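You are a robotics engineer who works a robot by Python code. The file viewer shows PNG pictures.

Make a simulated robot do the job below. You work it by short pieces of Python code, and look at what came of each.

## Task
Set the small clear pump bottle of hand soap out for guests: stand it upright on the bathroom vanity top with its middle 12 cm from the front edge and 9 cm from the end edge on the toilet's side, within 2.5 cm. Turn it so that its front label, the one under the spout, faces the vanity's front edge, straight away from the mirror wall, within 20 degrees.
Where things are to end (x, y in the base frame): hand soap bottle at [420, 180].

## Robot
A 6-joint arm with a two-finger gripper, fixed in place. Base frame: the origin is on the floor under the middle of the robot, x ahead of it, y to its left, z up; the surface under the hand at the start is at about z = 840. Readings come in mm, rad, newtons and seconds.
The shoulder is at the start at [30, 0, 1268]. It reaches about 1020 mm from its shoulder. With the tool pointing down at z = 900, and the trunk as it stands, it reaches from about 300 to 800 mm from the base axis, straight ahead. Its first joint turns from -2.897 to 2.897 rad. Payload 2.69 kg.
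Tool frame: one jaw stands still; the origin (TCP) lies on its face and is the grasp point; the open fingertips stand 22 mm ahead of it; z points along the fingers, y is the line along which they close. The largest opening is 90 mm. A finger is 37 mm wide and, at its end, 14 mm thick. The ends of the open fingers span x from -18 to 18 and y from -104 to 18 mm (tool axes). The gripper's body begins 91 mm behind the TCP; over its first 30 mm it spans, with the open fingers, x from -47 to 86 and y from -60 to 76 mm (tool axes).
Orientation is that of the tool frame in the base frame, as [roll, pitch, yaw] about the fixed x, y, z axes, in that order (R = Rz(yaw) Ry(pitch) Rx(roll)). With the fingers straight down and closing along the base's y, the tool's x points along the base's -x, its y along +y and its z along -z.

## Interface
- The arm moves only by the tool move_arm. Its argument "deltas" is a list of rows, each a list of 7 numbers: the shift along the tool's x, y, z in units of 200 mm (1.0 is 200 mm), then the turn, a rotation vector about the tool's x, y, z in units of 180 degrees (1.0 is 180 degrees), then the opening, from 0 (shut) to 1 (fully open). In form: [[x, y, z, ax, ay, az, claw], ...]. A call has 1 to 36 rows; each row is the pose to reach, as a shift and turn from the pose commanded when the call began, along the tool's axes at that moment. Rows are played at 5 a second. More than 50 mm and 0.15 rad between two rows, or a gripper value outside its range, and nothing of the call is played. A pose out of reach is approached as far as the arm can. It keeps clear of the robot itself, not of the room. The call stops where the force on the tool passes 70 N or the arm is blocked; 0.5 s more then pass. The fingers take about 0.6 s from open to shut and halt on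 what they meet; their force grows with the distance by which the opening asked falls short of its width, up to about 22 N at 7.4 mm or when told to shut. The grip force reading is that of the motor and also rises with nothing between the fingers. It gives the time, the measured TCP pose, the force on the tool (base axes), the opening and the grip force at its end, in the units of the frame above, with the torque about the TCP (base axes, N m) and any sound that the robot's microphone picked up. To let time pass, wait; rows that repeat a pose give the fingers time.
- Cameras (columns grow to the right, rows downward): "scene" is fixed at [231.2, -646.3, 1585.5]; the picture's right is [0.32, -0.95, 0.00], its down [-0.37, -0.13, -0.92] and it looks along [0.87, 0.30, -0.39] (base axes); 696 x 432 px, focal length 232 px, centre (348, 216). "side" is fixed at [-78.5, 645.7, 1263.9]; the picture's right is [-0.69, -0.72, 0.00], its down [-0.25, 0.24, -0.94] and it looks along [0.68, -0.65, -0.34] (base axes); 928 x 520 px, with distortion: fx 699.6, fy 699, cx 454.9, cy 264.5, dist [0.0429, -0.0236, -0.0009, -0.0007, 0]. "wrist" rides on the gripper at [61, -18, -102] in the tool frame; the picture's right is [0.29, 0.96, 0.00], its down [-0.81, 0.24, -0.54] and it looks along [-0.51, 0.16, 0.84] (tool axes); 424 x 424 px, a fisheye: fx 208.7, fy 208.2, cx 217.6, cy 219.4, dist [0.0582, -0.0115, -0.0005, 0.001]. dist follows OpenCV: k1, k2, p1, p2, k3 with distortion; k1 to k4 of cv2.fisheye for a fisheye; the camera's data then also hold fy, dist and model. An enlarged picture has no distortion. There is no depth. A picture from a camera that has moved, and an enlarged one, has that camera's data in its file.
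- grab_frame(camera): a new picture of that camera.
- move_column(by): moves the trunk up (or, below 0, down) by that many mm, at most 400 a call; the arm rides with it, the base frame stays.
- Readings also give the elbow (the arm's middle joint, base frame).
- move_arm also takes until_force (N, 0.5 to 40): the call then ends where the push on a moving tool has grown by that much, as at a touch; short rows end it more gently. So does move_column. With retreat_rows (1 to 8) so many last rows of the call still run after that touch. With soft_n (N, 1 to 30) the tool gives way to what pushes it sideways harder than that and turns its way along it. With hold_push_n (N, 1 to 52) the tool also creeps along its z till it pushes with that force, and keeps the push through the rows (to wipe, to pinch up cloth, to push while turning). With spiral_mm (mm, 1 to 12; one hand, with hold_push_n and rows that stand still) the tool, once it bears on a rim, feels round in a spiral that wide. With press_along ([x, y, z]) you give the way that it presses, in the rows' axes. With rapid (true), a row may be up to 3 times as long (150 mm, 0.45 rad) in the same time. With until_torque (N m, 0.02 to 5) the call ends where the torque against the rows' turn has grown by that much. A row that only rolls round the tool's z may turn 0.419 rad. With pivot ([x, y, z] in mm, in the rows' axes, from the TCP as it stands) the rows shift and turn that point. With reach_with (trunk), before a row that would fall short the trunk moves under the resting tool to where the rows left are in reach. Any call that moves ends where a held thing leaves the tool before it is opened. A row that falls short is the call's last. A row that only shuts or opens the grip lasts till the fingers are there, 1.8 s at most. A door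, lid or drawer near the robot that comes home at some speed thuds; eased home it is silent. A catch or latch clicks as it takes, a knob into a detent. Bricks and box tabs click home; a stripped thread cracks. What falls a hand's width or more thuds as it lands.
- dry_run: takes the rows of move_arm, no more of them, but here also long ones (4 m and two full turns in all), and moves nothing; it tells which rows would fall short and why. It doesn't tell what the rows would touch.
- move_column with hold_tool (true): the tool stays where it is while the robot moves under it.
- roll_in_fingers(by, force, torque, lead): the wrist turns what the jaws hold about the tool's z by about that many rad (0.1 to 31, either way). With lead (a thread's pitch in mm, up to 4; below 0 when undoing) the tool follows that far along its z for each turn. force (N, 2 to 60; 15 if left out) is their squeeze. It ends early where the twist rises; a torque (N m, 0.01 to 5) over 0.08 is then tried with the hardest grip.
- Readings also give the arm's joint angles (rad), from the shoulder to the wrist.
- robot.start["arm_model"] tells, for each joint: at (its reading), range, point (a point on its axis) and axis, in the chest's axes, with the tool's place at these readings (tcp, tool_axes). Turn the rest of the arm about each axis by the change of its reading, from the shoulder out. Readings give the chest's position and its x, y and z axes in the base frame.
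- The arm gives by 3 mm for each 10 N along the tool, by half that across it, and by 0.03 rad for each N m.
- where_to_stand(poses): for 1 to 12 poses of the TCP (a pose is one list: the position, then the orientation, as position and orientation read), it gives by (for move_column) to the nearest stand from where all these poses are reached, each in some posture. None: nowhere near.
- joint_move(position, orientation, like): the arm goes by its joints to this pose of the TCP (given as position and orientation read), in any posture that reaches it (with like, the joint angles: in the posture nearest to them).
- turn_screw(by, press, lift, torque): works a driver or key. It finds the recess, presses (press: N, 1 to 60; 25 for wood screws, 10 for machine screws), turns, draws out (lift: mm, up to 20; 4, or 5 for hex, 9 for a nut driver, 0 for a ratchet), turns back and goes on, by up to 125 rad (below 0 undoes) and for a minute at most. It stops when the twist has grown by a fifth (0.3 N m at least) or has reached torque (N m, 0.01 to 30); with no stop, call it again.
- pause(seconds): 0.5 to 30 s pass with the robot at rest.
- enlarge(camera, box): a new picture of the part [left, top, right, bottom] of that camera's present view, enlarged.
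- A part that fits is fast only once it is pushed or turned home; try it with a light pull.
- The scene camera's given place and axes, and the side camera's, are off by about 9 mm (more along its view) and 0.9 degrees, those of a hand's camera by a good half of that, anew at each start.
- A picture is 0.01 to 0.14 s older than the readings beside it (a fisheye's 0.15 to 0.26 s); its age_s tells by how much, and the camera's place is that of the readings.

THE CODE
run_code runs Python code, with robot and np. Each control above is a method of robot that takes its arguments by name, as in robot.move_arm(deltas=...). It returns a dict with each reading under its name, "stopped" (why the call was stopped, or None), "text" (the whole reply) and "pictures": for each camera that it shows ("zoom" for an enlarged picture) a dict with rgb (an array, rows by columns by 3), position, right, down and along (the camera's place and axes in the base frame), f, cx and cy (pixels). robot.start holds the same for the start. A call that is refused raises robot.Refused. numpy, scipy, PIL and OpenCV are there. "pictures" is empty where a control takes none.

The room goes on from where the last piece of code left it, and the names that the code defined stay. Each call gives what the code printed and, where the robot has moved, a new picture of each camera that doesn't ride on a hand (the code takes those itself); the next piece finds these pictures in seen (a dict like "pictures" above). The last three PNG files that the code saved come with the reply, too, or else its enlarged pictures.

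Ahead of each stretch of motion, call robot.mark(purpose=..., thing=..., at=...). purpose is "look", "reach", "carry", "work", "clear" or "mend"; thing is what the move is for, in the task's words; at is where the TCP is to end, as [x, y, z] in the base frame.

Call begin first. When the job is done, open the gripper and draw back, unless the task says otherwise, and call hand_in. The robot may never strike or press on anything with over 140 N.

Request:
begin()

```text
The code runs in /workdir/runs/start0.
time_s: 0.0
position: [446.5, 252.8, 1119.2]
orientation: [-3.139, -0.002, -3.141]
force: [-0.5, -0.7, -0.1]
torque: [0.01, -0.02, 0.01]
opening: 90.2
finger_force: 0.0
joint angles: [-0.546, 0.442, 0.0, 1.986, -0.002, 0.712, 0.548]
elbow: [208.8, 112.1, 1618.4]
trunk travel left (down, up): [-336.0, 204.0]
chest position: [2.8, 2.0, 1267.5]
chest axes: [[1.0, 0.0, -0.0025], [0.0, 1.0, -0.0013], [0.0025, 0.0013, 1.0]]
at 0 s; pictures: scene, side
```

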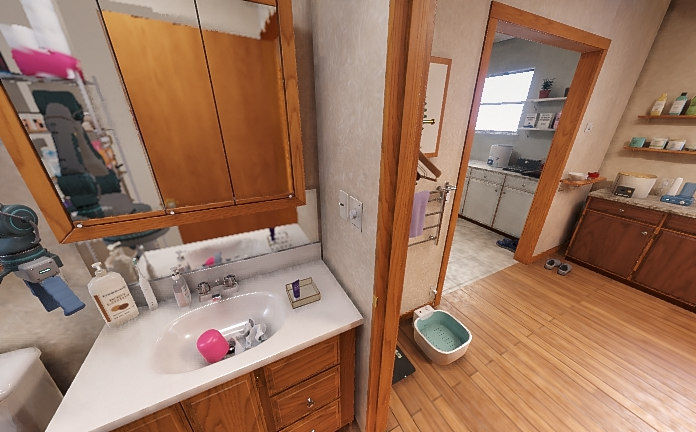

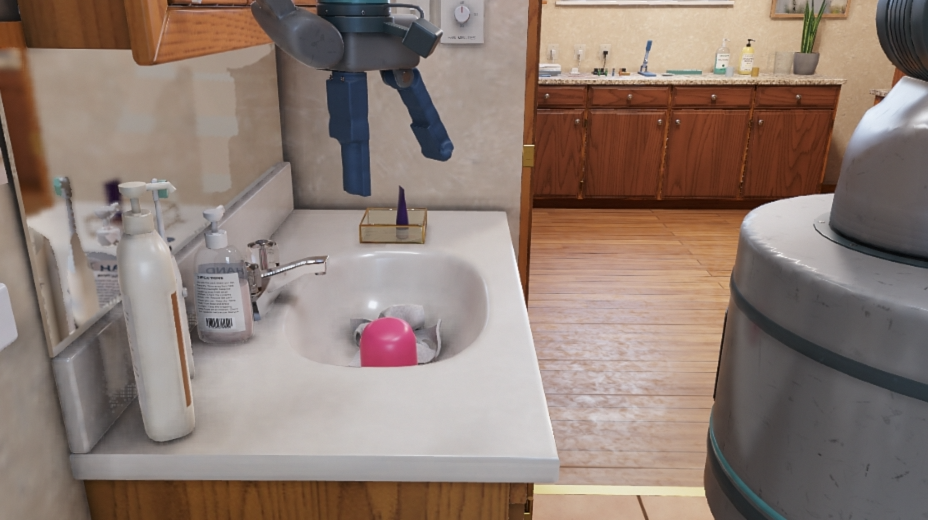

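```python
print(robot.start.keys()); print(robot.start['arm_model'])
from PIL import Image
r=robot.enlarge(camera='side',box=[100,160,330,390]); z1=r['pictures']['zoom']
r=robot.enlarge(camera='scene',box=[130,235,250,335]); z2=r['pictures']['zoom']
w0=robot.grab_frame(camera='wrist')['pictures']['wrist']
for n,p in (('z1',z1),('z2',z2),('w0',w0)):
    print(n,{k:(v if k!='rgb' else v.shape) for k,v in p.items()})
    Image.fromarray(p['rgb']).save(n+'.png')
```

```text
dict_keys(['stopped', 'text', 'time_s', 'position', 'orientation', 'force', 'torque', 'opening', 'finger_force', 'joint angles', 'elbow', 'trunk travel left (down, up)', 'chest position', 'chest axes', 'pictures', 'arm_model'])
{'at': [-0.54699, 0.44139, 0.0, 1.98671, -0.00087, 0.71209, 0.54751], 'range': [[-2.86234, 2.86234], [-1.46608, 2.05949], [0.0, 0.0], [0.03491, 2.56563], [-2.86234, 2.86234], [-2.00713, 2.00713], [-3.00197, 3.00197]], 'point': [[27.3, -1.4, -172.4], [26.8, -1.6, 0.7], [71.0, 25.3, 110.9], [204.5, 106.7, 351.2], [297.1, 163.1, 286.8], [439.9, 250.0, 94.7], [440.2, 250.1, 24.7]], 'axis': [[0.0025, 0.0013, -1.0], [-0.5201, 0.8541, -0.0002], [0.0, 0.0, 0.0], [-0.5201, 0.8541, -0.0002], [0.5609, 0.3413, -0.7543], [-0.5207, 0.8538, -0.0008], [0.004, 0.0015, -1.0]], 'slides': [False, False, False, False, False, False, False], 'tcp': [440.9, 250.3, -143.3], 'tool_axes': [[-1.0, -0.0001, -0.004], [-0.0001, 1.0, 0.0015], [0.004, 0.0015, -1.0]]}
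z1 {'position': array([ -78.5,  645.7, 1263.9]), 'right': array([-0.6917, -0.7221,  0.    ]), 'down': array([-0.249 ,  0.2386, -0.9387]), 'along': array([ 0.6778, -0.6493, -0.3449]), 'f': 1579.7, 'cx': 1001.0, 'cy': 235.4, 'age_s': 0.084, 'rgb': (518, 928, 3)}
z2 {'position': array([ 231.2, -646.3, 1585.5]), 'right': array([ 0.3219, -0.9468,  0.    ]), 'down': array([-0.373 , -0.1268, -0.9191]), 'along': array([ 0.8702,  0.2959, -0.394 ]), 'f': 1000.6, 'cx': 1030.6, 'cy': -82.1, 'age_s': 0.088, 'rgb': (432, 696, 3)}
w0 {'position': array([ 386.2,  235.1, 1221.5]), 'right': array([-0.2894,  0.9572, -0.0012]), 'down': array([0.8087, 0.2451, 0.5348]), 'along': array([ 0.5122,  0.1537, -0.8449]), 'f': 208.7, 'cx': 217.6, 'cy': 219.4, 'fy': 208.2, 'dist': array([ 0.0582, -0.0115, -0.0005,  0.001 ]), 'model': 'fisheye', 'age_s': 0.193, 'rgb': (424, 424, 3)}
at 0 s; pictures: z1.png, z2.png, w0.png
```

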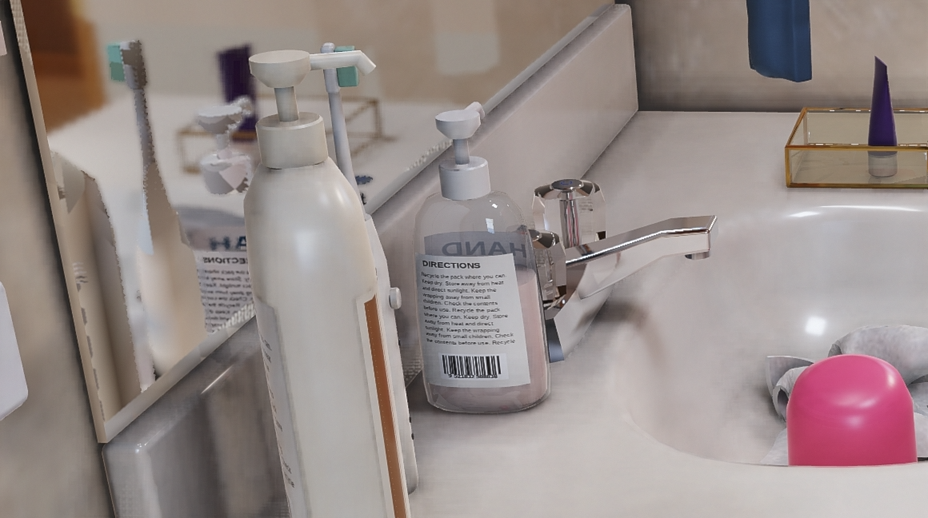

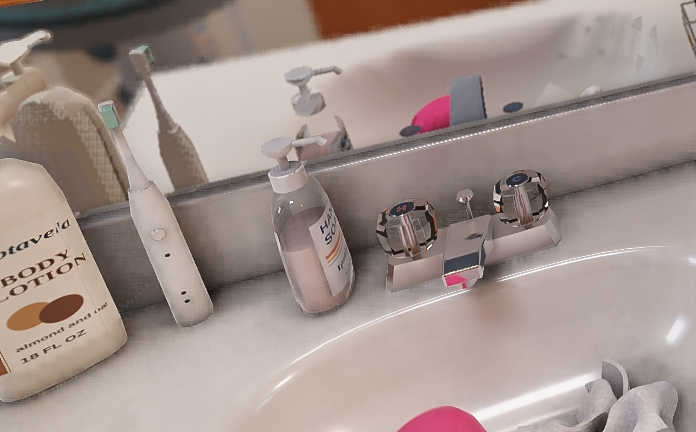

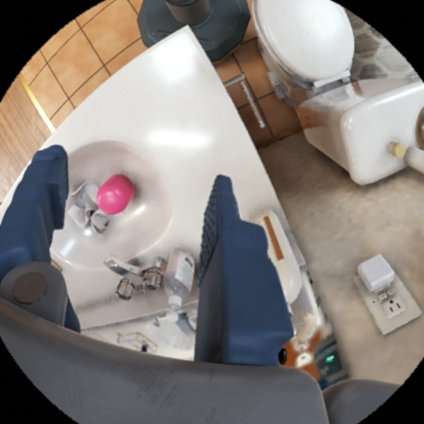

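```python
import cv2
from scipy.spatial.transform import Rotation as Rot
def ray(p,u,v):
    f=p['f']; fy=p.get('fy',f)
    if 'dist' in p:
        K=np.array([[f,0,p['cx']],[0,fy,p['cy']],[0,0,1.]])
        pt=np.array([[[u,v]]],float)
        if p.get('model')=='fisheye': x,y=cv2.fisheye.undistortPoints(pt,K,np.array(p['dist'],float))[0,0]
        else: x,y=cv2.undistortPoints(pt,K,np.array(p['dist'],float))[0,0]
    else: x,y=(u-p['cx'])/f,(v-p['cy'])/fy
    d=np.array(p['right'])*x+np.array(p['down'])*y+np.array(p['along'])
    return np.array(p['position'],float),d/np.linalg.norm(d)
def onz(p,u,v,z):
    o,d=ray(p,u,v); return o+d*(z-o[2])/d[2]
def tri(*obs):
    A=np.zeros((3,3));b=np.zeros(3);rs=[]
    for p,u,v in obs:
        o,d=ray(p,u,v);M=np.eye(3)-np.outer(d,d);A+=M;b+=M@o;rs.append((o,M))
    X=np.linalg.solve(A,b)
    return X.round(1),[round(float(np.linalg.norm(M@(X-o))),1) for o,M in rs]
def proj(p,X):
    X=np.array(X,float)-p['position']
    c=np.array([X@p['right'],X@p['down'],X@p['along']])
    f=p['f']; fy=p.get('fy',f)
    K=np.array([[f,0,p['cx']],[0,fy,p['cy']],[0,0,1.]])
    if 'dist' in p:
        if p.get('model')=='fisheye': return cv2.fisheye.projectPoints(c.reshape(1,1,3),np.zeros(3),np.zeros(3),K,np.array(p['dist'],float))[0][0,0]
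        return cv2.projectPoints(c.reshape(1,1,3),np.zeros(3),np.zeros(3),K,np.array(p['dist'],float))[0][0,0]
    return np.array([p['cx']+f*c[0]/c[2],p['cy']+fy*c[1]/c[2]])
def save(p,n,s=1):
    im=Image.fromarray(p['rgb'])
    if s!=1: im=im.resize((int(im.width*s),int(im.height*s)),Image.LANCZOS)
    im.save(n+'.png')
def zoom(c,box): return robot.enlarge(camera=c,box=box)['pictures']['zoom']
S0=robot.start['pictures']['side'];C0=robot.start['pictures']['scene']
print('head',tri((z1,457,117),(z2,276,146)))
print('collar',tri((z1,465,180),(z2,287,179)))
print('spout',tri((z1,479,105),(z2,323,139)))
print('base side',onz(z1,485,412,840),'scene',onz(z2,325,314,840))
print('lotion head',tri((S0,133,186),(C0,96,264)))
print('brush top',tri((z1,328,45),(z2,107,102)))
print('corner side',onz(S0,559,460,840),onz(S0,70,455,840),onz(S0,506,211,840),onz(S0,293,209,840))
print('corner scene',onz(C0,363,319,840),onz(C0,322,260,840),onz(C0,45,430,840),onz(C0,110,427,840))
print('corner wrist',onz(w0,188,25,840))
z3=zoom('side',[165,195,275,350]); z4=zoom('scene',[150,258,210,315]); z5=zoom('wrist',[135,230,225,330])
save(z3,'z3');save(z4,'z4');save(z5,'z5',2)
```

```text
head (array([ 742.2,  276.9, 1020.3]), [2.6, 2.6])
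collar (array([741.7, 276.8, 983.2]), [3.0, 3.0])
spout (array([ 768.1,  251.2, 1016.9]), [2.9, 2.9])
base side [746.8935769  281.24638778 840.        ] scene [718.67959897 252.19698036 840.        ]
lotion head (array([ 593.4,  417.8, 1106.2]), [0.7, 0.7])
brush top (array([ 676.9,  366.4, 1088.7]), [0.6, 0.6])
corner side [274.88556451 163.62397324 840.        ] [620.87898408 508.86501087 840.        ] [ 924.73977276 -472.29094556  840.        ] [1263.94348822 -139.94268596  840.        ]
corner scene [ 904.64367863 -480.82181358  840.        ] [1231.81875135 -150.57840198  840.        ] [293.80606357 203.63873545 840.        ] [352.0334229   51.97185526 840.        ]
corner wrist [271.88133684 149.68975447 840.        ]
at 0 s; pictures: z3.png, z4.png, z5.png
```

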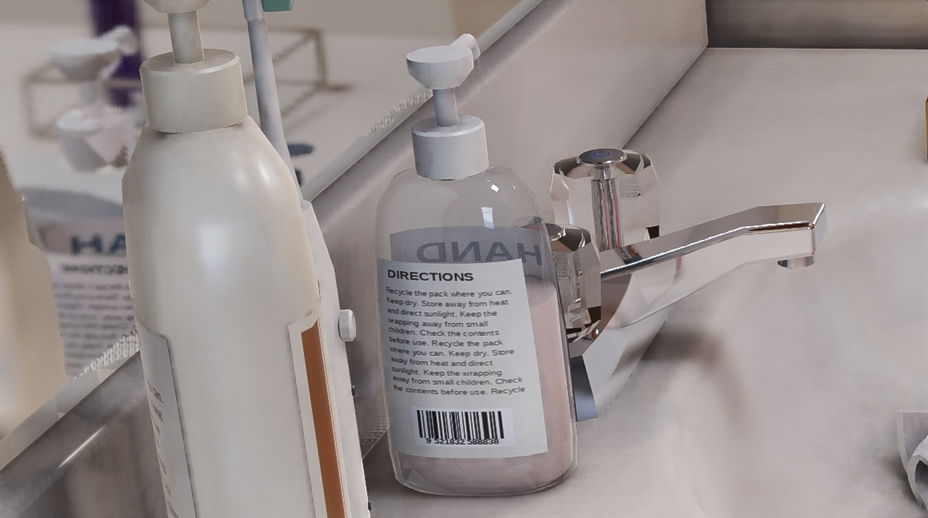

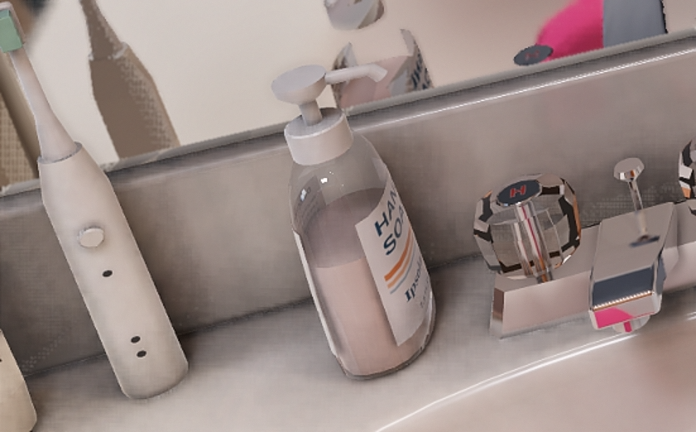

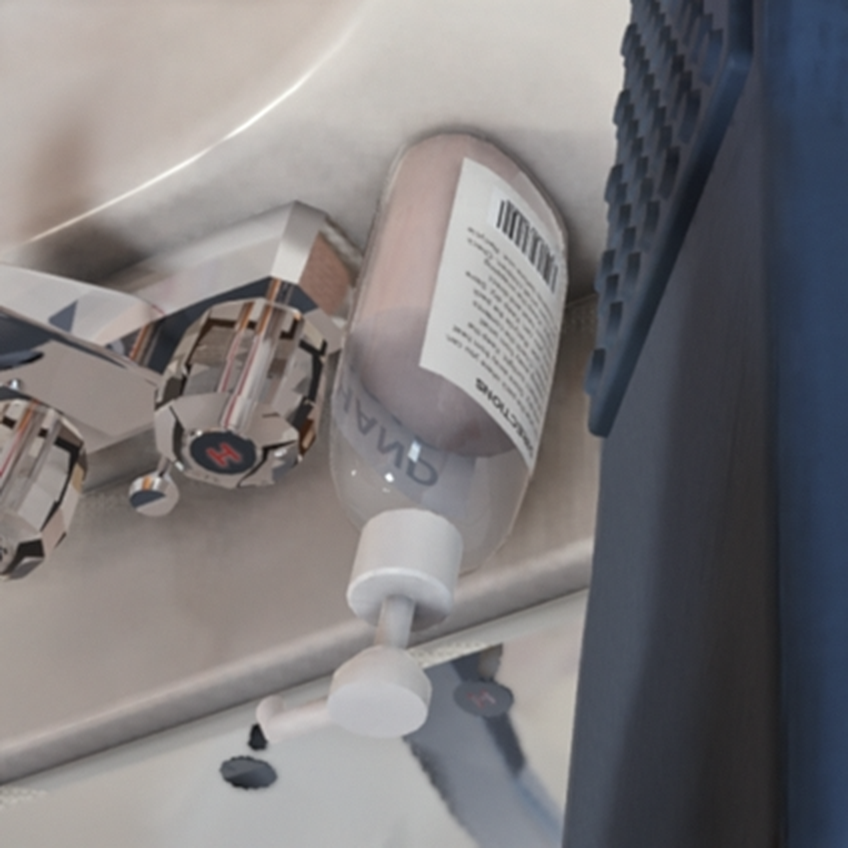

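```python
O=np.array([271.5,158.8,0]); A=np.array([1,-1,0])/2**.5; B=np.array([1,1,0])/2**.5; Z=np.array([0,0,1.])
def van(X): X=np.array(X)-O; return np.array([X@A,X@B,X[2]]).round(1)
def base(a,b,z): return O+a*A+b*B+z*Z
def T(n,*obs):
    X,e=tri(*obs); print(n,X,van(X),e); return X
T('head',(z3,439,52),(z4,299,80),(z5,378/2,707/2))
T('head sw',(z3,439,52),(z5,378/2,707/2))
T('head sc',(z3,439,52),(z4,299,80))
T('spout',(z3,467,38),(z4,374,68),(z5,272/2,718/2))
T('spout sc',(z3,467,38),(z4,374,68))
T('collar top',(z3,448,124),(z4,314,122),(z5,400/2,598/2))
T('knob H',(z3,560,232),(z4,518,190),(z5,222/2,453/2))
T('knob H sc',(z3,560,232),(z4,518,190))
save(S0,'S0',2);save(C0,'C0',2)
z6=zoom('side',[230,0,480,210]); save(z6,'z6')
```

```text
head [ 742.2  266.4 1021.5] [ 256.8  408.9 1021.5] [10.7, 4.9, 12.6]
head sw [ 773.6  259.1 1008.2] [ 284.1  426.  1008.2] [7.7, 7.7]
head sc [ 742.9  276.3 1021.4] [ 250.2  416.4 1021.4] [2.8, 2.8]
spout [ 764.9  243.7 1017.6] [ 288.9  408.9 1017.6] [11.3, 4.5, 13.6]
spout sc [ 766.9  253.7 1017.9] [ 283.2  417.4 1017.9] [2.7, 2.7]
collar top [742.1 266.5 993.7] [256.6 408.9 993.7] [10.6, 4.9, 12.8]
knob H [792.1 205.1 923.5] [335.4 400.9 923.5] [6.9, 3.5, 8.8]
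knob H sc [793.7 211.9 922.3] [331.7 406.8 922.3] [0.0, 0.0]
at 0 s; pictures: S0.png, C0.png, z6.png
```

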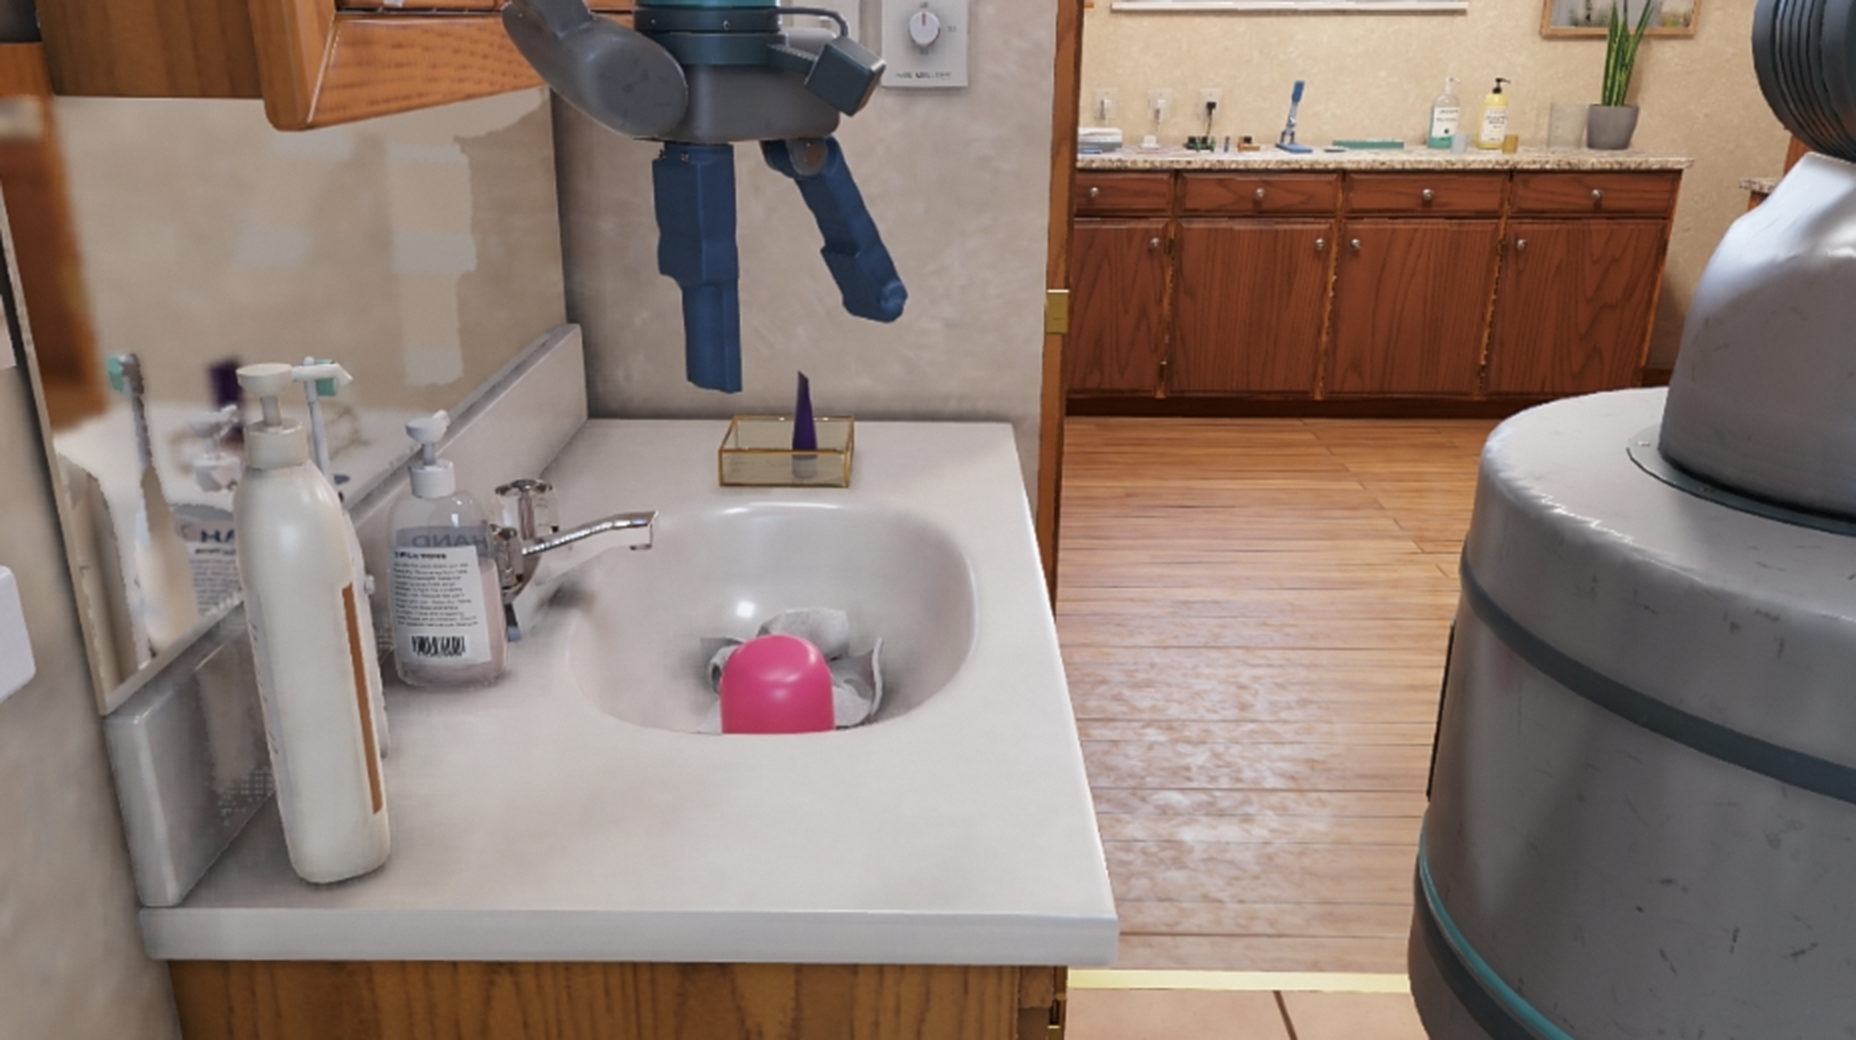

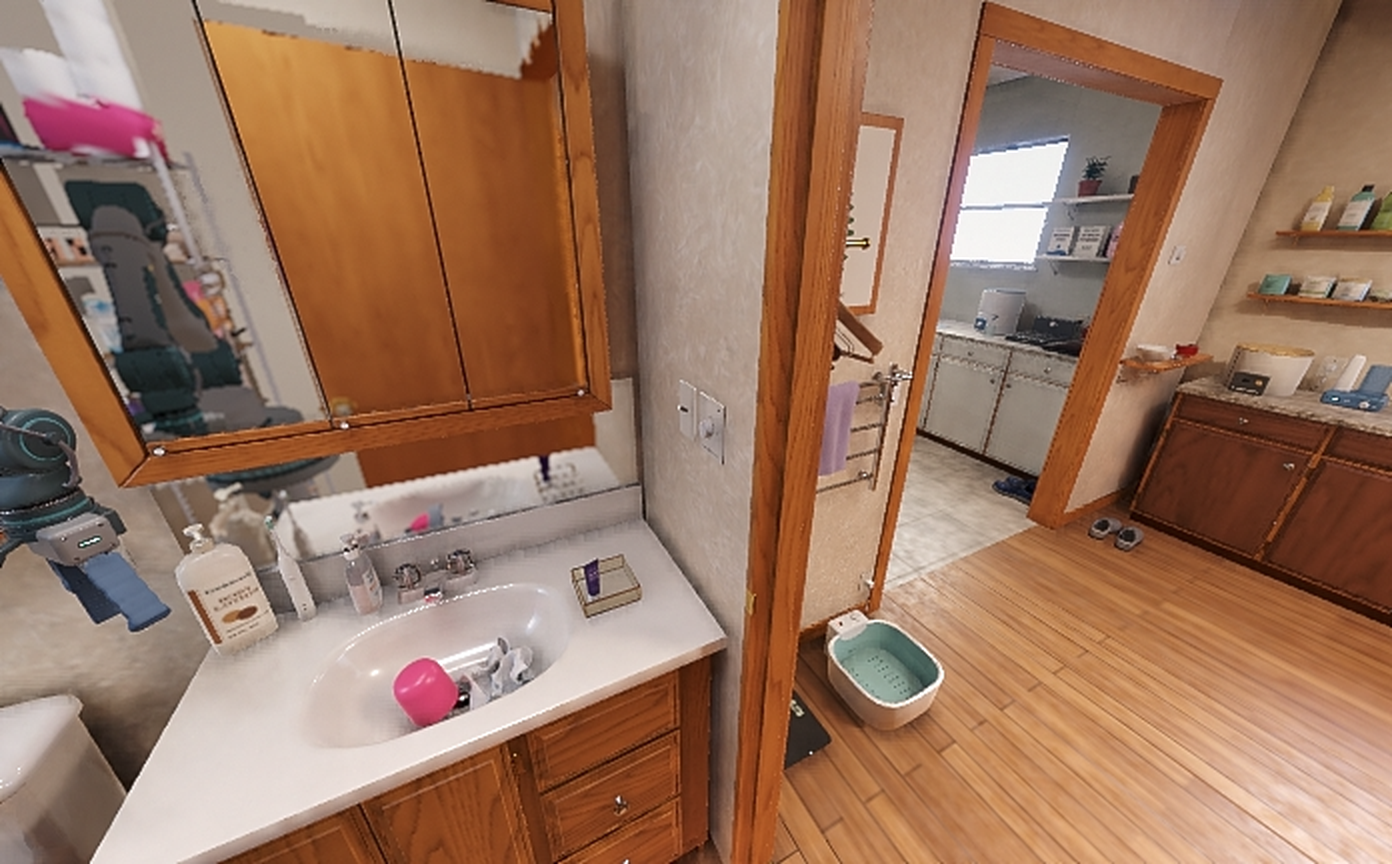

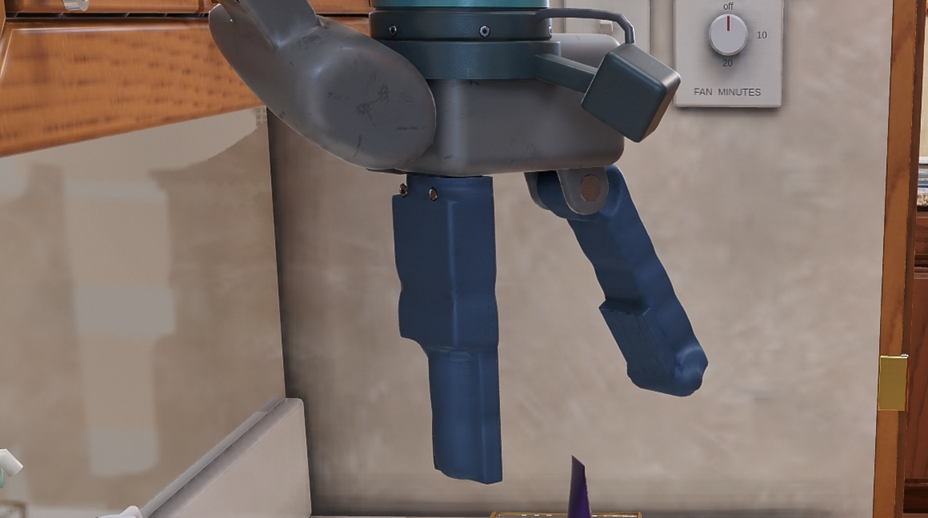

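```python
T('cab corner',(S0,300/2,130/2),(C0,120/2,487/2))
z7=zoom('wrist',[140,0,260,120]); save(z7,'z7',2)
z8=zoom('scene',[0,195,110,325]); save(z8,'z8',2)
z9=zoom('wrist',[0,100,320,400]); save(z9,'z9',2)
def pose(r): return np.array(r['position'],float),Rot.from_euler('xyz',r['orientation']).as_matrix()
P0,R0=pose(robot.start)
for q in ([0,0,0],[0,0,22],[18,0,22],[-18,0,22],[18,14,22],[-18,14,22],[0,-90,0],[0,0,-91],[61,-18,-102]):
    X=P0+R0@np.array(q); print(q,proj(z6,X).round(),(2*proj(z8,X)).round(),(2*proj(z9,X)).round())
```

```text
cab corner [ 538.5  407.5 1219.2] [  12.9  364.7 1219.2] [2.6, 2.6]
[0, 0, 0] [502. 420.] [423. 706.] [423. 421.]
[0, 0, 22] [504. 476.] [449. 746.] [423. 404.]
[18, 0, 22] [533. 485.] [388. 778.] [431. 381.]
[-18, 0, 22] [476. 468.] [506. 716.] [416. 425.]
[18, 14, 22] [504. 491.] [369. 769.] [451. 387.]
[-18, 14, 22] [447. 474.] [487. 709.] [434. 430.]
[0, -90, 0] [676. 386.] [556. 759.] [262. 380.]
[0, 0, -91] [490. 172.] [311. 525.] [422. 640.]
[61, -18, -102] [639. 147.] [ 70. 612.] [ 327. 1065.]
at 0 s; pictures: z7.png, z8.png, z9.png
```

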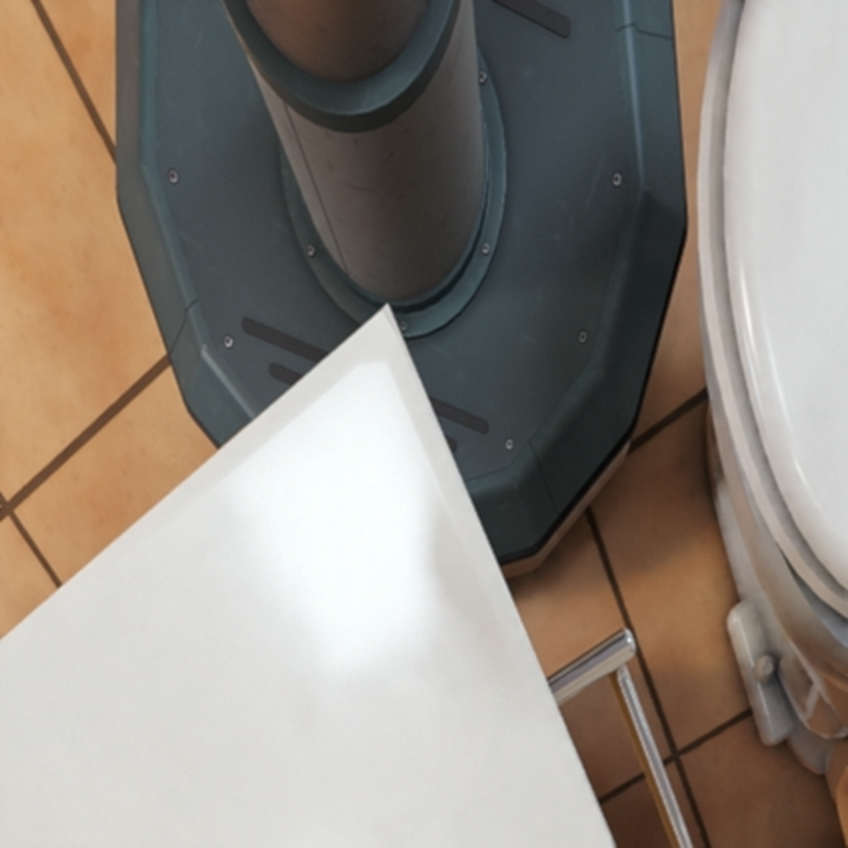

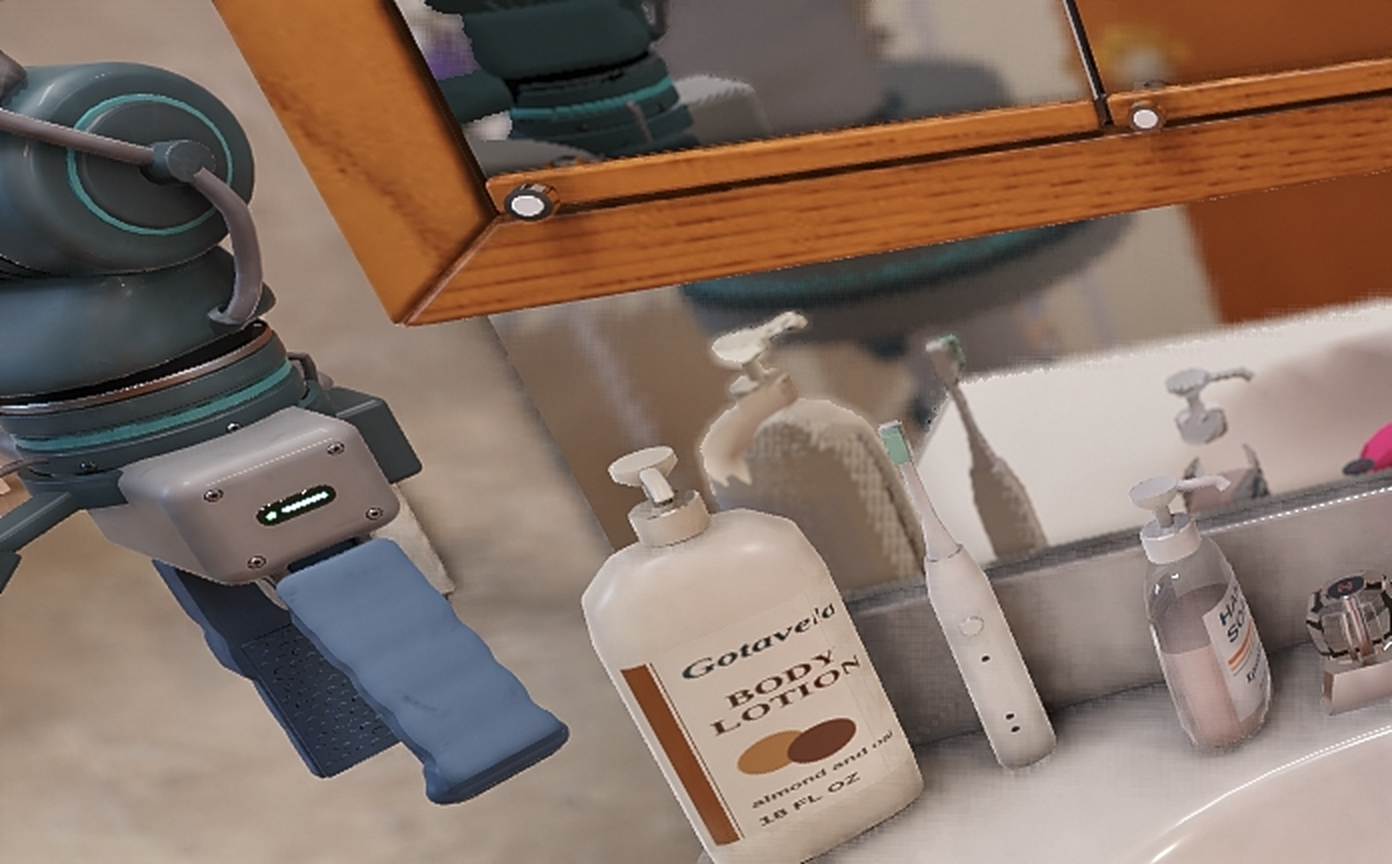

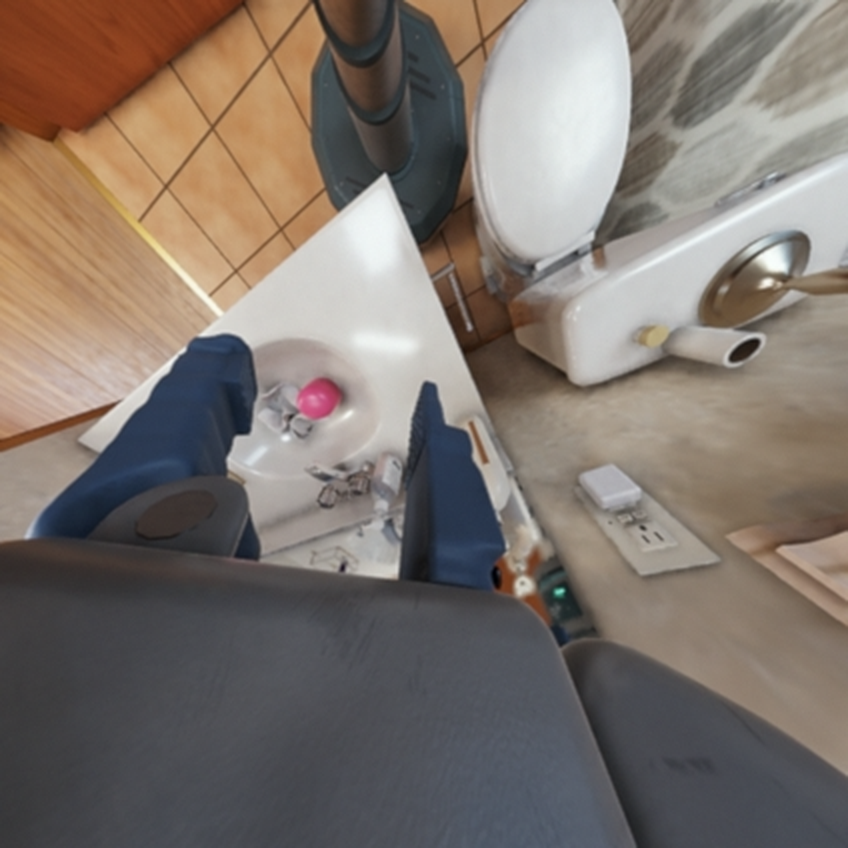

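```python
from scipy.optimize import least_squares
z10=zoom('wrist',[195,165,255,225]); save(z10,'z10',2)
z11=zoom('side',[500,420,600,510]); save(z11,'z11')
z12=zoom('side',[320,150,400,210]); save(z12,'z12')
for q in ([18,0,22],[-18,0,22],[18,8,22]):
    X=P0+R0@np.array(q); print(q,(2*proj(z10,X)).round(),proj(z12,X).round())
```

```text
[18, 0, 22] [425. 150.] [666. 403.]
[-18, 0, 22] [210. 791.] [466. 345.]
[18, 8, 22] [592. 199.] [607. 416.]
at 0 s; pictures: z10.png, z11.png, z12.png
```

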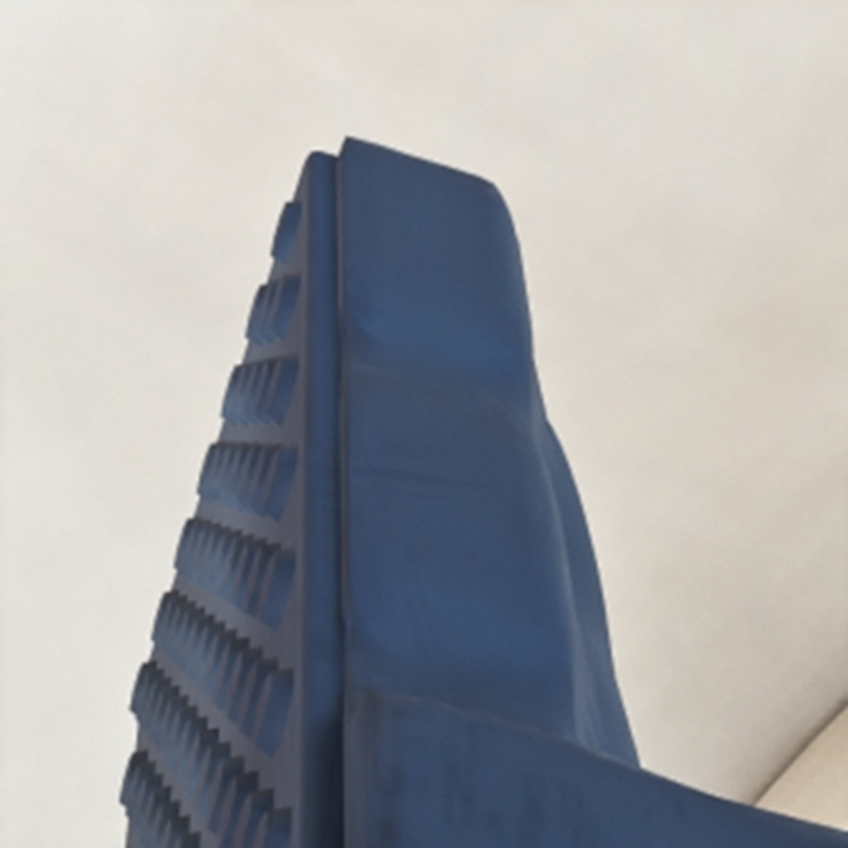

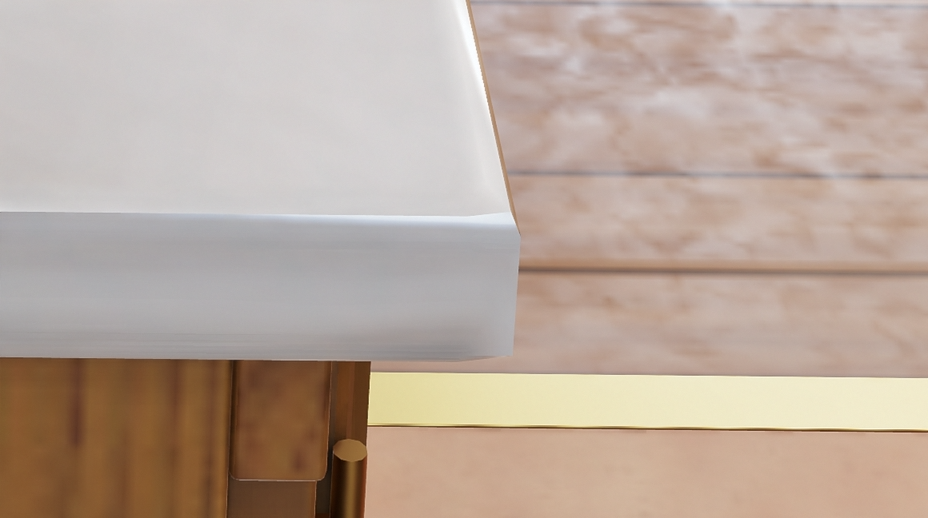

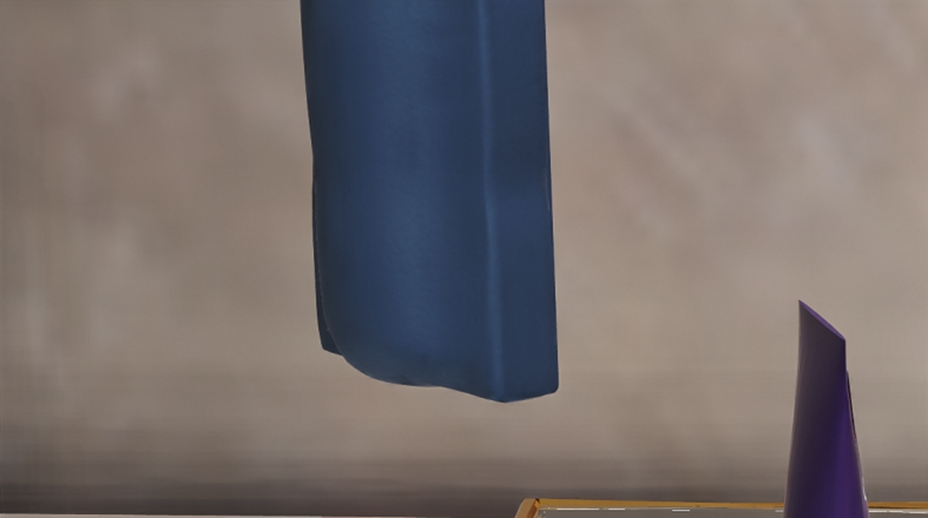

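```python
def camof(p):
    if np.linalg.norm(p['position']-S0['position'])<1: return 0
    if np.linalg.norm(p['position']-C0['position'])<1: return 1
    return 2
def corr(p,c=None):
    c=CAL[camof(p)] if c is None else c
    M=np.array([p['right'],p['down'],p['along']]).T
    M2=M@Rot.from_rotvec(c[3:]).as_matrix()
    q=dict(p); q['position']=p['position']+M@c[:3]; q['right'],q['down'],q['along']=M2.T
    return q
pts={
 'tip1':([(z12,557,392),(z8,323/2,778/2),(z10,345/2,138/2)],P0+R0@np.array([18,0,22]),1.5),
 'tip2':([(z12,323,349)],P0+R0@np.array([-18,1,22]),2),
 'corner':([(z11,519,230),(z7,387/2,303/2)],np.array([271.5,158.8,838]),4),
 'far':([(S0,506,211.5),(C0,726/2,640/2),(z9,78/2,441/2)],None,0),
 'head':([(z3,439,52),(z4,299,80),(z5,378/2,707/2)],None,0),
 'spout':([(z3,467,39),(z4,374,70),(z5,272/2,716/2)],None,0),
 'collar':([(z3,448,124),(z4,314,122),(z5,400/2,598/2)],None,0),
 'knob':([(z3,560,232),(z4,518,190),(z5,222/2,453/2)],None,0),
 'lotion':([(z1,279,57),(z8,641/2,463/2)],None,0),
 'brush':([(z1,328,45),(z2,108,102)],None,0),
 'purple':([(z12,800,301),(C0,597/2,559/2)],None,0),
}
def bundle(pts):
    names=list(pts)
    X0=[pts[n][1] if pts[n][1] is not None else tri(*pts[n][0])[0] for n in names]
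    sig=np.array([[5,5,9,.011,.011,.011],[5,5,9,.011,.011,.011],[3,3,5,.006,.006,.006]])
    asig=[.001,.002,.003]
    def res(x):
        c=x[:18].reshape(3,6);X=x[18:].reshape(-1,3);out=list((c/sig).ravel())
        for n,Xi in zip(names,X):
            ob,pr,s=pts[n]
            for p,u,v in ob:
                k=camof(p);o,d=ray(corr(p,c[k]),u,v);e=(Xi-o)/np.linalg.norm(Xi-o)
                out+=list((e-d)/asig[k])
            if pr is not None: out+=list((Xi-pr)/s)
        D=dict(zip(names,X))
        out.append((D['far'][2]-D['corner'][2])/3)
        out+=list((D['head']-D['collar'])[:2]/1.)
        return np.array(out)
    s=least_squares(res,np.r_[np.zeros(18),np.ravel(X0)],x_scale=np.r_[sig.ravel(),np.ones(3*len(names))])
    cov=np.linalg.inv(s.jac.T@s.jac); sd=np.sqrt(np.diag(cov))[18:].reshape(-1,3)
    D=dict(zip(names,s.x[18:].reshape(-1,3)))
    print('cost',s.cost); print(s.x[:18].reshape(3,6).round(3))
    for n,e in zip(names,sd): print(n,D[n].round(1),van(D[n]),e.round(1))
    return s.x[:18].reshape(3,6),D
np.set_printoptions(suppress=True)
CAL,D=bundle(pts)
def onplane(p,u,v,n,X):
    o,d=ray(corr(p),u,v); return o+d*((X-o)@n)/(d@n)
for n,u,v in (('L top',376,260),('R top',548,250),('L bot',393,470),('R bot',578,460),('shoulder L',385,195),('shoulder R',533,195),('collar bot',452,172),('collar L',413,150),('collar R',487,150)):
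    print(n,van(onplane(z3,u,v,A,D['head'])))
print('bottom near',van(onplane(z3,485,496,A,D['head']-20*A)))
for n,u,v in (('L',290,200),('R',389,175),('Lb',335,355),('Rb',437,315)):
    print(n,van(onplane(z4,u,v,B,D['head'])))
print('scene base',van(onz(corr(z4),368,380,840)),'wrist base',van(onz(corr(z5),450/2,131/2,840)))
print('handle',R0.T@(onplane(z6,210,20,np.array([1.,0,0]),P0)-P0),R0.T@(onplane(z6,270,115,np.array([1.,0,0]),P0)-P0))
for n,u,v in (('hinge',590,187),('tip',690,396),('pad back',640,316),('outer',708,365)):
    print(n,(R0.T@(onplane(z6,u,v,np.array([1.,0,0]),P0-[18,0,0])-P0)).round())
```

```text
cost 18.656085272898533
[[ 3.9    1.038  7.368  0.001  0.011  0.003]
 [ 1.659  0.265  9.251 -0.001  0.007 -0.006]
 [ 3.089  0.61  -3.445 -0.004 -0.001  0.005]]
tip1 [ 428.3  252.2 1097.5] [  44.8  176.9 1097.5] [1.2 1.2 1.2]
tip2 [ 465.4  255.5 1096.2] [  68.7  205.5 1096.2] [1.8 1.5 1.3]
corner [269.5 153.3 839.1] [  2.5  -5.3 839.1] [2.2 1.9 2.5]
far [ 910.1 -488.9  838.2] [909.5  -6.5 838.2] [5.4 5.3 3.4]
head [ 748.   256.6 1018.9] [ 267.8  406.1 1018.9] [3.3 2.  2.1]
spout [ 770.7  233.5 1014.4] [ 300.2  405.8 1014.4] [3.6 2.2 2.2]
collar [748.  256.5 990.5] [267.8 406.1 990.5] [3.3 2.  2.2]
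knob [795.6 193.7 919.6] [346.  395.3 919.6] [3.9 2.4 2.6]
lotion [ 602.6  399.1 1101.4] [  64.2  404.  1101.4] [3.6 2.1 1.9]
brush [ 683.9  347.  1084.5] [ 158.5  424.7 1084.5] [3.7 2.2 2. ]
purple [ 928.1 -198.1  944.8] [716.6 211.9 944.8] [4.7 3.9 2.9]
L top [267.8 441.1 935. ]
R top [267.8 373.3 939.4]
L bot [267.8 445.8 844.3]
R bot [267.8 370.4 849.1]
shoulder L [267.8 434.2 961.9]
shoulder R [267.8 376.8 962.1]
collar bot [267.8 407.1 971.3]
collar L [267.8 421.1 980.2]
collar R [267.8 392.6 980.3]
bottom near [247.8 402.4 842.8]
L [245.9 406.1 946. ]
R [291.1 406.1 946.7]
Lb [241.  406.1 839.2]
Rb [291.7 406.1 847.4]
scene base [260.5 375.2 840. ] wrist base [262.8 378.1 840. ]
handle [   0.22566025   91.70529007 -140.35069803] [   0.17841088   73.31272548 -111.20567597]
hinge [ 18. -47. -82.]
tip [ 18. -98.   4.]
pad back [ 18. -71. -31.]
outer [  18. -108.   -7.]
at 0 s; pictures: none, as the robot has not moved
```

```python
am=robot.start['arm_model']; q0=np.array(am['at']); CH=np.array(robot.start['chest position']); CA=np.array(robot.start['chest axes']).T
def fk(q,allp=False):
    R=np.eye(3);t=np.zeros(3);ps=[]
    for i in range(7):
        ax=np.array(am['axis'][i]);p=np.array(am['point'][i])
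        ps.append(CH+CA@(R@p+t))
        if np.linalg.norm(ax)<.5: continue
        Ri=Rot.from_rotvec(ax/np.linalg.norm(ax)*(q[i]-q0[i])).as_matrix()
        t=R@(p-Ri@p)+t;R=R@Ri
    P=CH+CA@(R@np.array(am['tcp'])+t);RR=CA@R@np.array(am['tool_axes']).T
    return (P,RR,ps) if allp else (P,RR)
idx=[0,1,3,4,5,6]
def ik(P,R,qs):
    def f(x):
        q=np.zeros(7);q[idx]=x;p,r=fk(q)
        return np.r_[(p-P)/300,Rot.from_matrix(R.T@r).as_rotvec()]
    s=least_squares(f,np.array(qs)[idx]);q=np.zeros(7);q[idx]=s.x;return q,s.cost
def ori(az,pitch):
    az,pitch=np.radians([az,pitch]);h=np.array([np.cos(az),np.sin(az),0])
    z=h*np.cos(pitch)-Z*np.sin(pitch);x=-(h*np.sin(pitch)+Z*np.cos(pitch))
    return np.array([x,np.cross(z,x),z]).T
print(fk(q0)[0],P0)
for pit in (25,30,35,45):
    Rg=ori(45,pit);G=base(241,406,930);PRE=G-110*Rg[:,2]
    print('pitch',pit)
    q=np.array([-.2,.5,0,1.9,.8,-.6,-.5])
    for n,P,R in (('pre',PRE,Rg),('g',G,Rg),('m',base(180,270,960),ori(10,pit)),('m2',base(120,180,960),ori(-25,pit)),('pl',base(90,142,930),ori(-45,pit))):
        q,c=ik(P,R,q);ps=fk(q,True)[2];print(n,q.round(2),round(c,6),'elbow',van(ps[3]),'wrist',van(ps[5]))
```

```text
[ 443.34175  252.11371 1122.77236] [ 446.5  252.8 1119.2]
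pitch 25
pre [-0.11  1.04  0.    1.91 -0.74 -0.99  0.14] 0.0 elbow [ 173.1    6.1 1437.6] wrist [ 240.9   90.6 1077. ]
g [-0.22  1.22  0.    1.57 -0.7  -0.85  0.25] 0.0 elbow [ 152.4   50.6 1368.8] wrist [ 240.9  190.3 1030.5]
m [-0.49  1.05  0.    2.14  0.31 -1.18  0.02] 0.0 elbow [  49.7   72.  1436.4] wrist [  56.2   93.3 1060.5]
m2 [-0.85  1.05  0.    2.15  1.26 -1.15  0.06] 0.0 elbow [ -81.6   87.4 1436.6] wrist [ -82.7  106.3 1060.5]
pl [-0.94  1.13  0.    1.99  1.73 -1.14 -0.02] 0.0 elbow [-118.5   96.5 1404.2] wrist [-125.7  142.1 1030.5]
pitch 30
pre [-0.13  0.99  0.    1.91 -0.77 -0.86  0.2 ] 0.0 elbow [ 161.8    2.4 1457.6] wrist [ 240.9  104.6 1104. ]
g [-0.23  1.19  0.    1.57 -0.75 -0.74  0.3 ] 0.0 elbow [ 147.6   49.6 1381.3] wrist [ 240.9  199.9 1049. ]
m [-0.48  1.    0.    2.14  0.31 -1.05 -0.  ] 0.0 elbow [  49.8   63.4 1453.4] wrist [  61.7  101.2 1079. ]
m2 [-0.82  1.    0.    2.17  1.25 -1.05  0.03] 0.0 elbow [ -72.6   79.3 1454.2] wrist [ -73.7  109.6 1079. ]
pl [-0.92  1.09  0.    2.02  1.72 -1.05 -0.04] 0.0 elbow [-109.3   91.1 1421.9] wrist [-116.1  142.1 1049. ]
pitch 35
pre [-0.15  0.94  0.    1.89 -0.82 -0.73  0.28] 0.0 elbow [ 150.6   -0.7 1474.2] wrist [ 240.9  120.9 1129.6]
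g [-0.24  1.17  0.    1.55 -0.81 -0.63  0.37] 0.0 elbow [ 142.5   49.  1391.8] wrist [ 240.9  211.  1066.5]
m [-0.47  0.96  0.    2.13  0.31 -0.91 -0.02] 0.0 elbow [  50.2   54.8 1468.4] wrist [  68.1  110.3 1096.5]
m2 [-0.8   0.95  0.    2.18  1.24 -0.96 -0.01] 0.0 elbow [ -62.8   70.7 1470.5] wrist [ -63.2  113.4 1096.5]
pl [-0.89  1.04  0.    2.05  1.71 -0.97 -0.06] 0.0 elbow [ -98.8   85.1 1438.6] wrist [-105.   142.1 1066.5]
pitch 45
pre [-0.19  0.88  0.    1.82 -1.06 -0.47  0.56] 0.0 elbow [ 130.2   -3.5 1496.6] wrist [ 240.9  159.9 1176. ]
g [-0.26  1.13  0.    1.5  -1.08 -0.41  0.65] 0.0 elbow [ 132.5   49.4 1405.7] wrist [ 240.9  237.7 1098.3]
m [-0.45  0.89  0.    2.09  0.34 -0.63 -0.07] 0.0 elbow [  51.6   39.3 1491.7] wrist [  83.4  132.2 1128.3]
m2 [-0.73  0.87  0.    2.19  1.25 -0.76 -0.11] 0.0 elbow [ -41.7   52.9 1498.3] wrist [ -38.2  122.5 1128.3]
pl [-0.83  0.96  0.    2.1   1.7  -0.79 -0.12] 0.0 elbow [ -75.1   71.8 1468.1] wrist [ -78.3  142.1 1098.3]
at 0 s; pictures: none, as the robot has not moved
```

```python
Rg=ori(45,35);G=base(240,406,930);PRE=G-105*Rg[:,2]
qpre,c=ik(PRE,Rg,[-.15,.94,0,1.89,-.82,-.73,.28])
for s in np.linspace(0,1,7): print(van(fk(q0+(qpre-q0)*s)[0]))
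robot.mark(purpose='reach',thing='hand soap bottle',at=G.round(1).tolist())
r=robot.joint_move(position=PRE.tolist(),orientation=Rot.from_matrix(Rg).as_euler('xyz').tolist(),like=qpre.tolist())
print(r['text']); rpre=r
w1=robot.grab_frame(camera='wrist')['pictures']['wrist']; save(w1,'w1',2)
w1z=zoom('wrist',[90,130,300,340]); save(w1z,'w1z',2)
```

```text
[  55.5  187.5 1122.8]
[ 116.   225.  1090.1]
[ 166.6  258.  1063.1]
[ 204.8  285.4 1040.1]
[ 229.3  306.  1020.2]
[ 240.5  318.1 1003.3]
[240.  320.  990.2]
time_s: 3.2
position: [667.0, 215.7, 991.1]
orientation: [3.139, 0.959, -2.357]
force: [0.2, 0.0, 0.4]
torque: [0.0, 0.0, -0.01]
opening: 90.2
finger_force: 0.1
joint angles: [-0.154, 0.941, 0.0, 1.894, -0.813, -0.731, 0.269]
elbow: [375.2, 54.8, 1476.0]
trunk travel left (down, up): [-336.0, 204.0]
chest position: [3.6, 0.7, 1266.6]
chest axes: [[1.0, 0.0, -0.0036], [0.0, 1.0, -0.0006], [0.0036, 0.0006, 1.0]]
at 3 s; pictures: scene, side, w1.png, w1z.png
```

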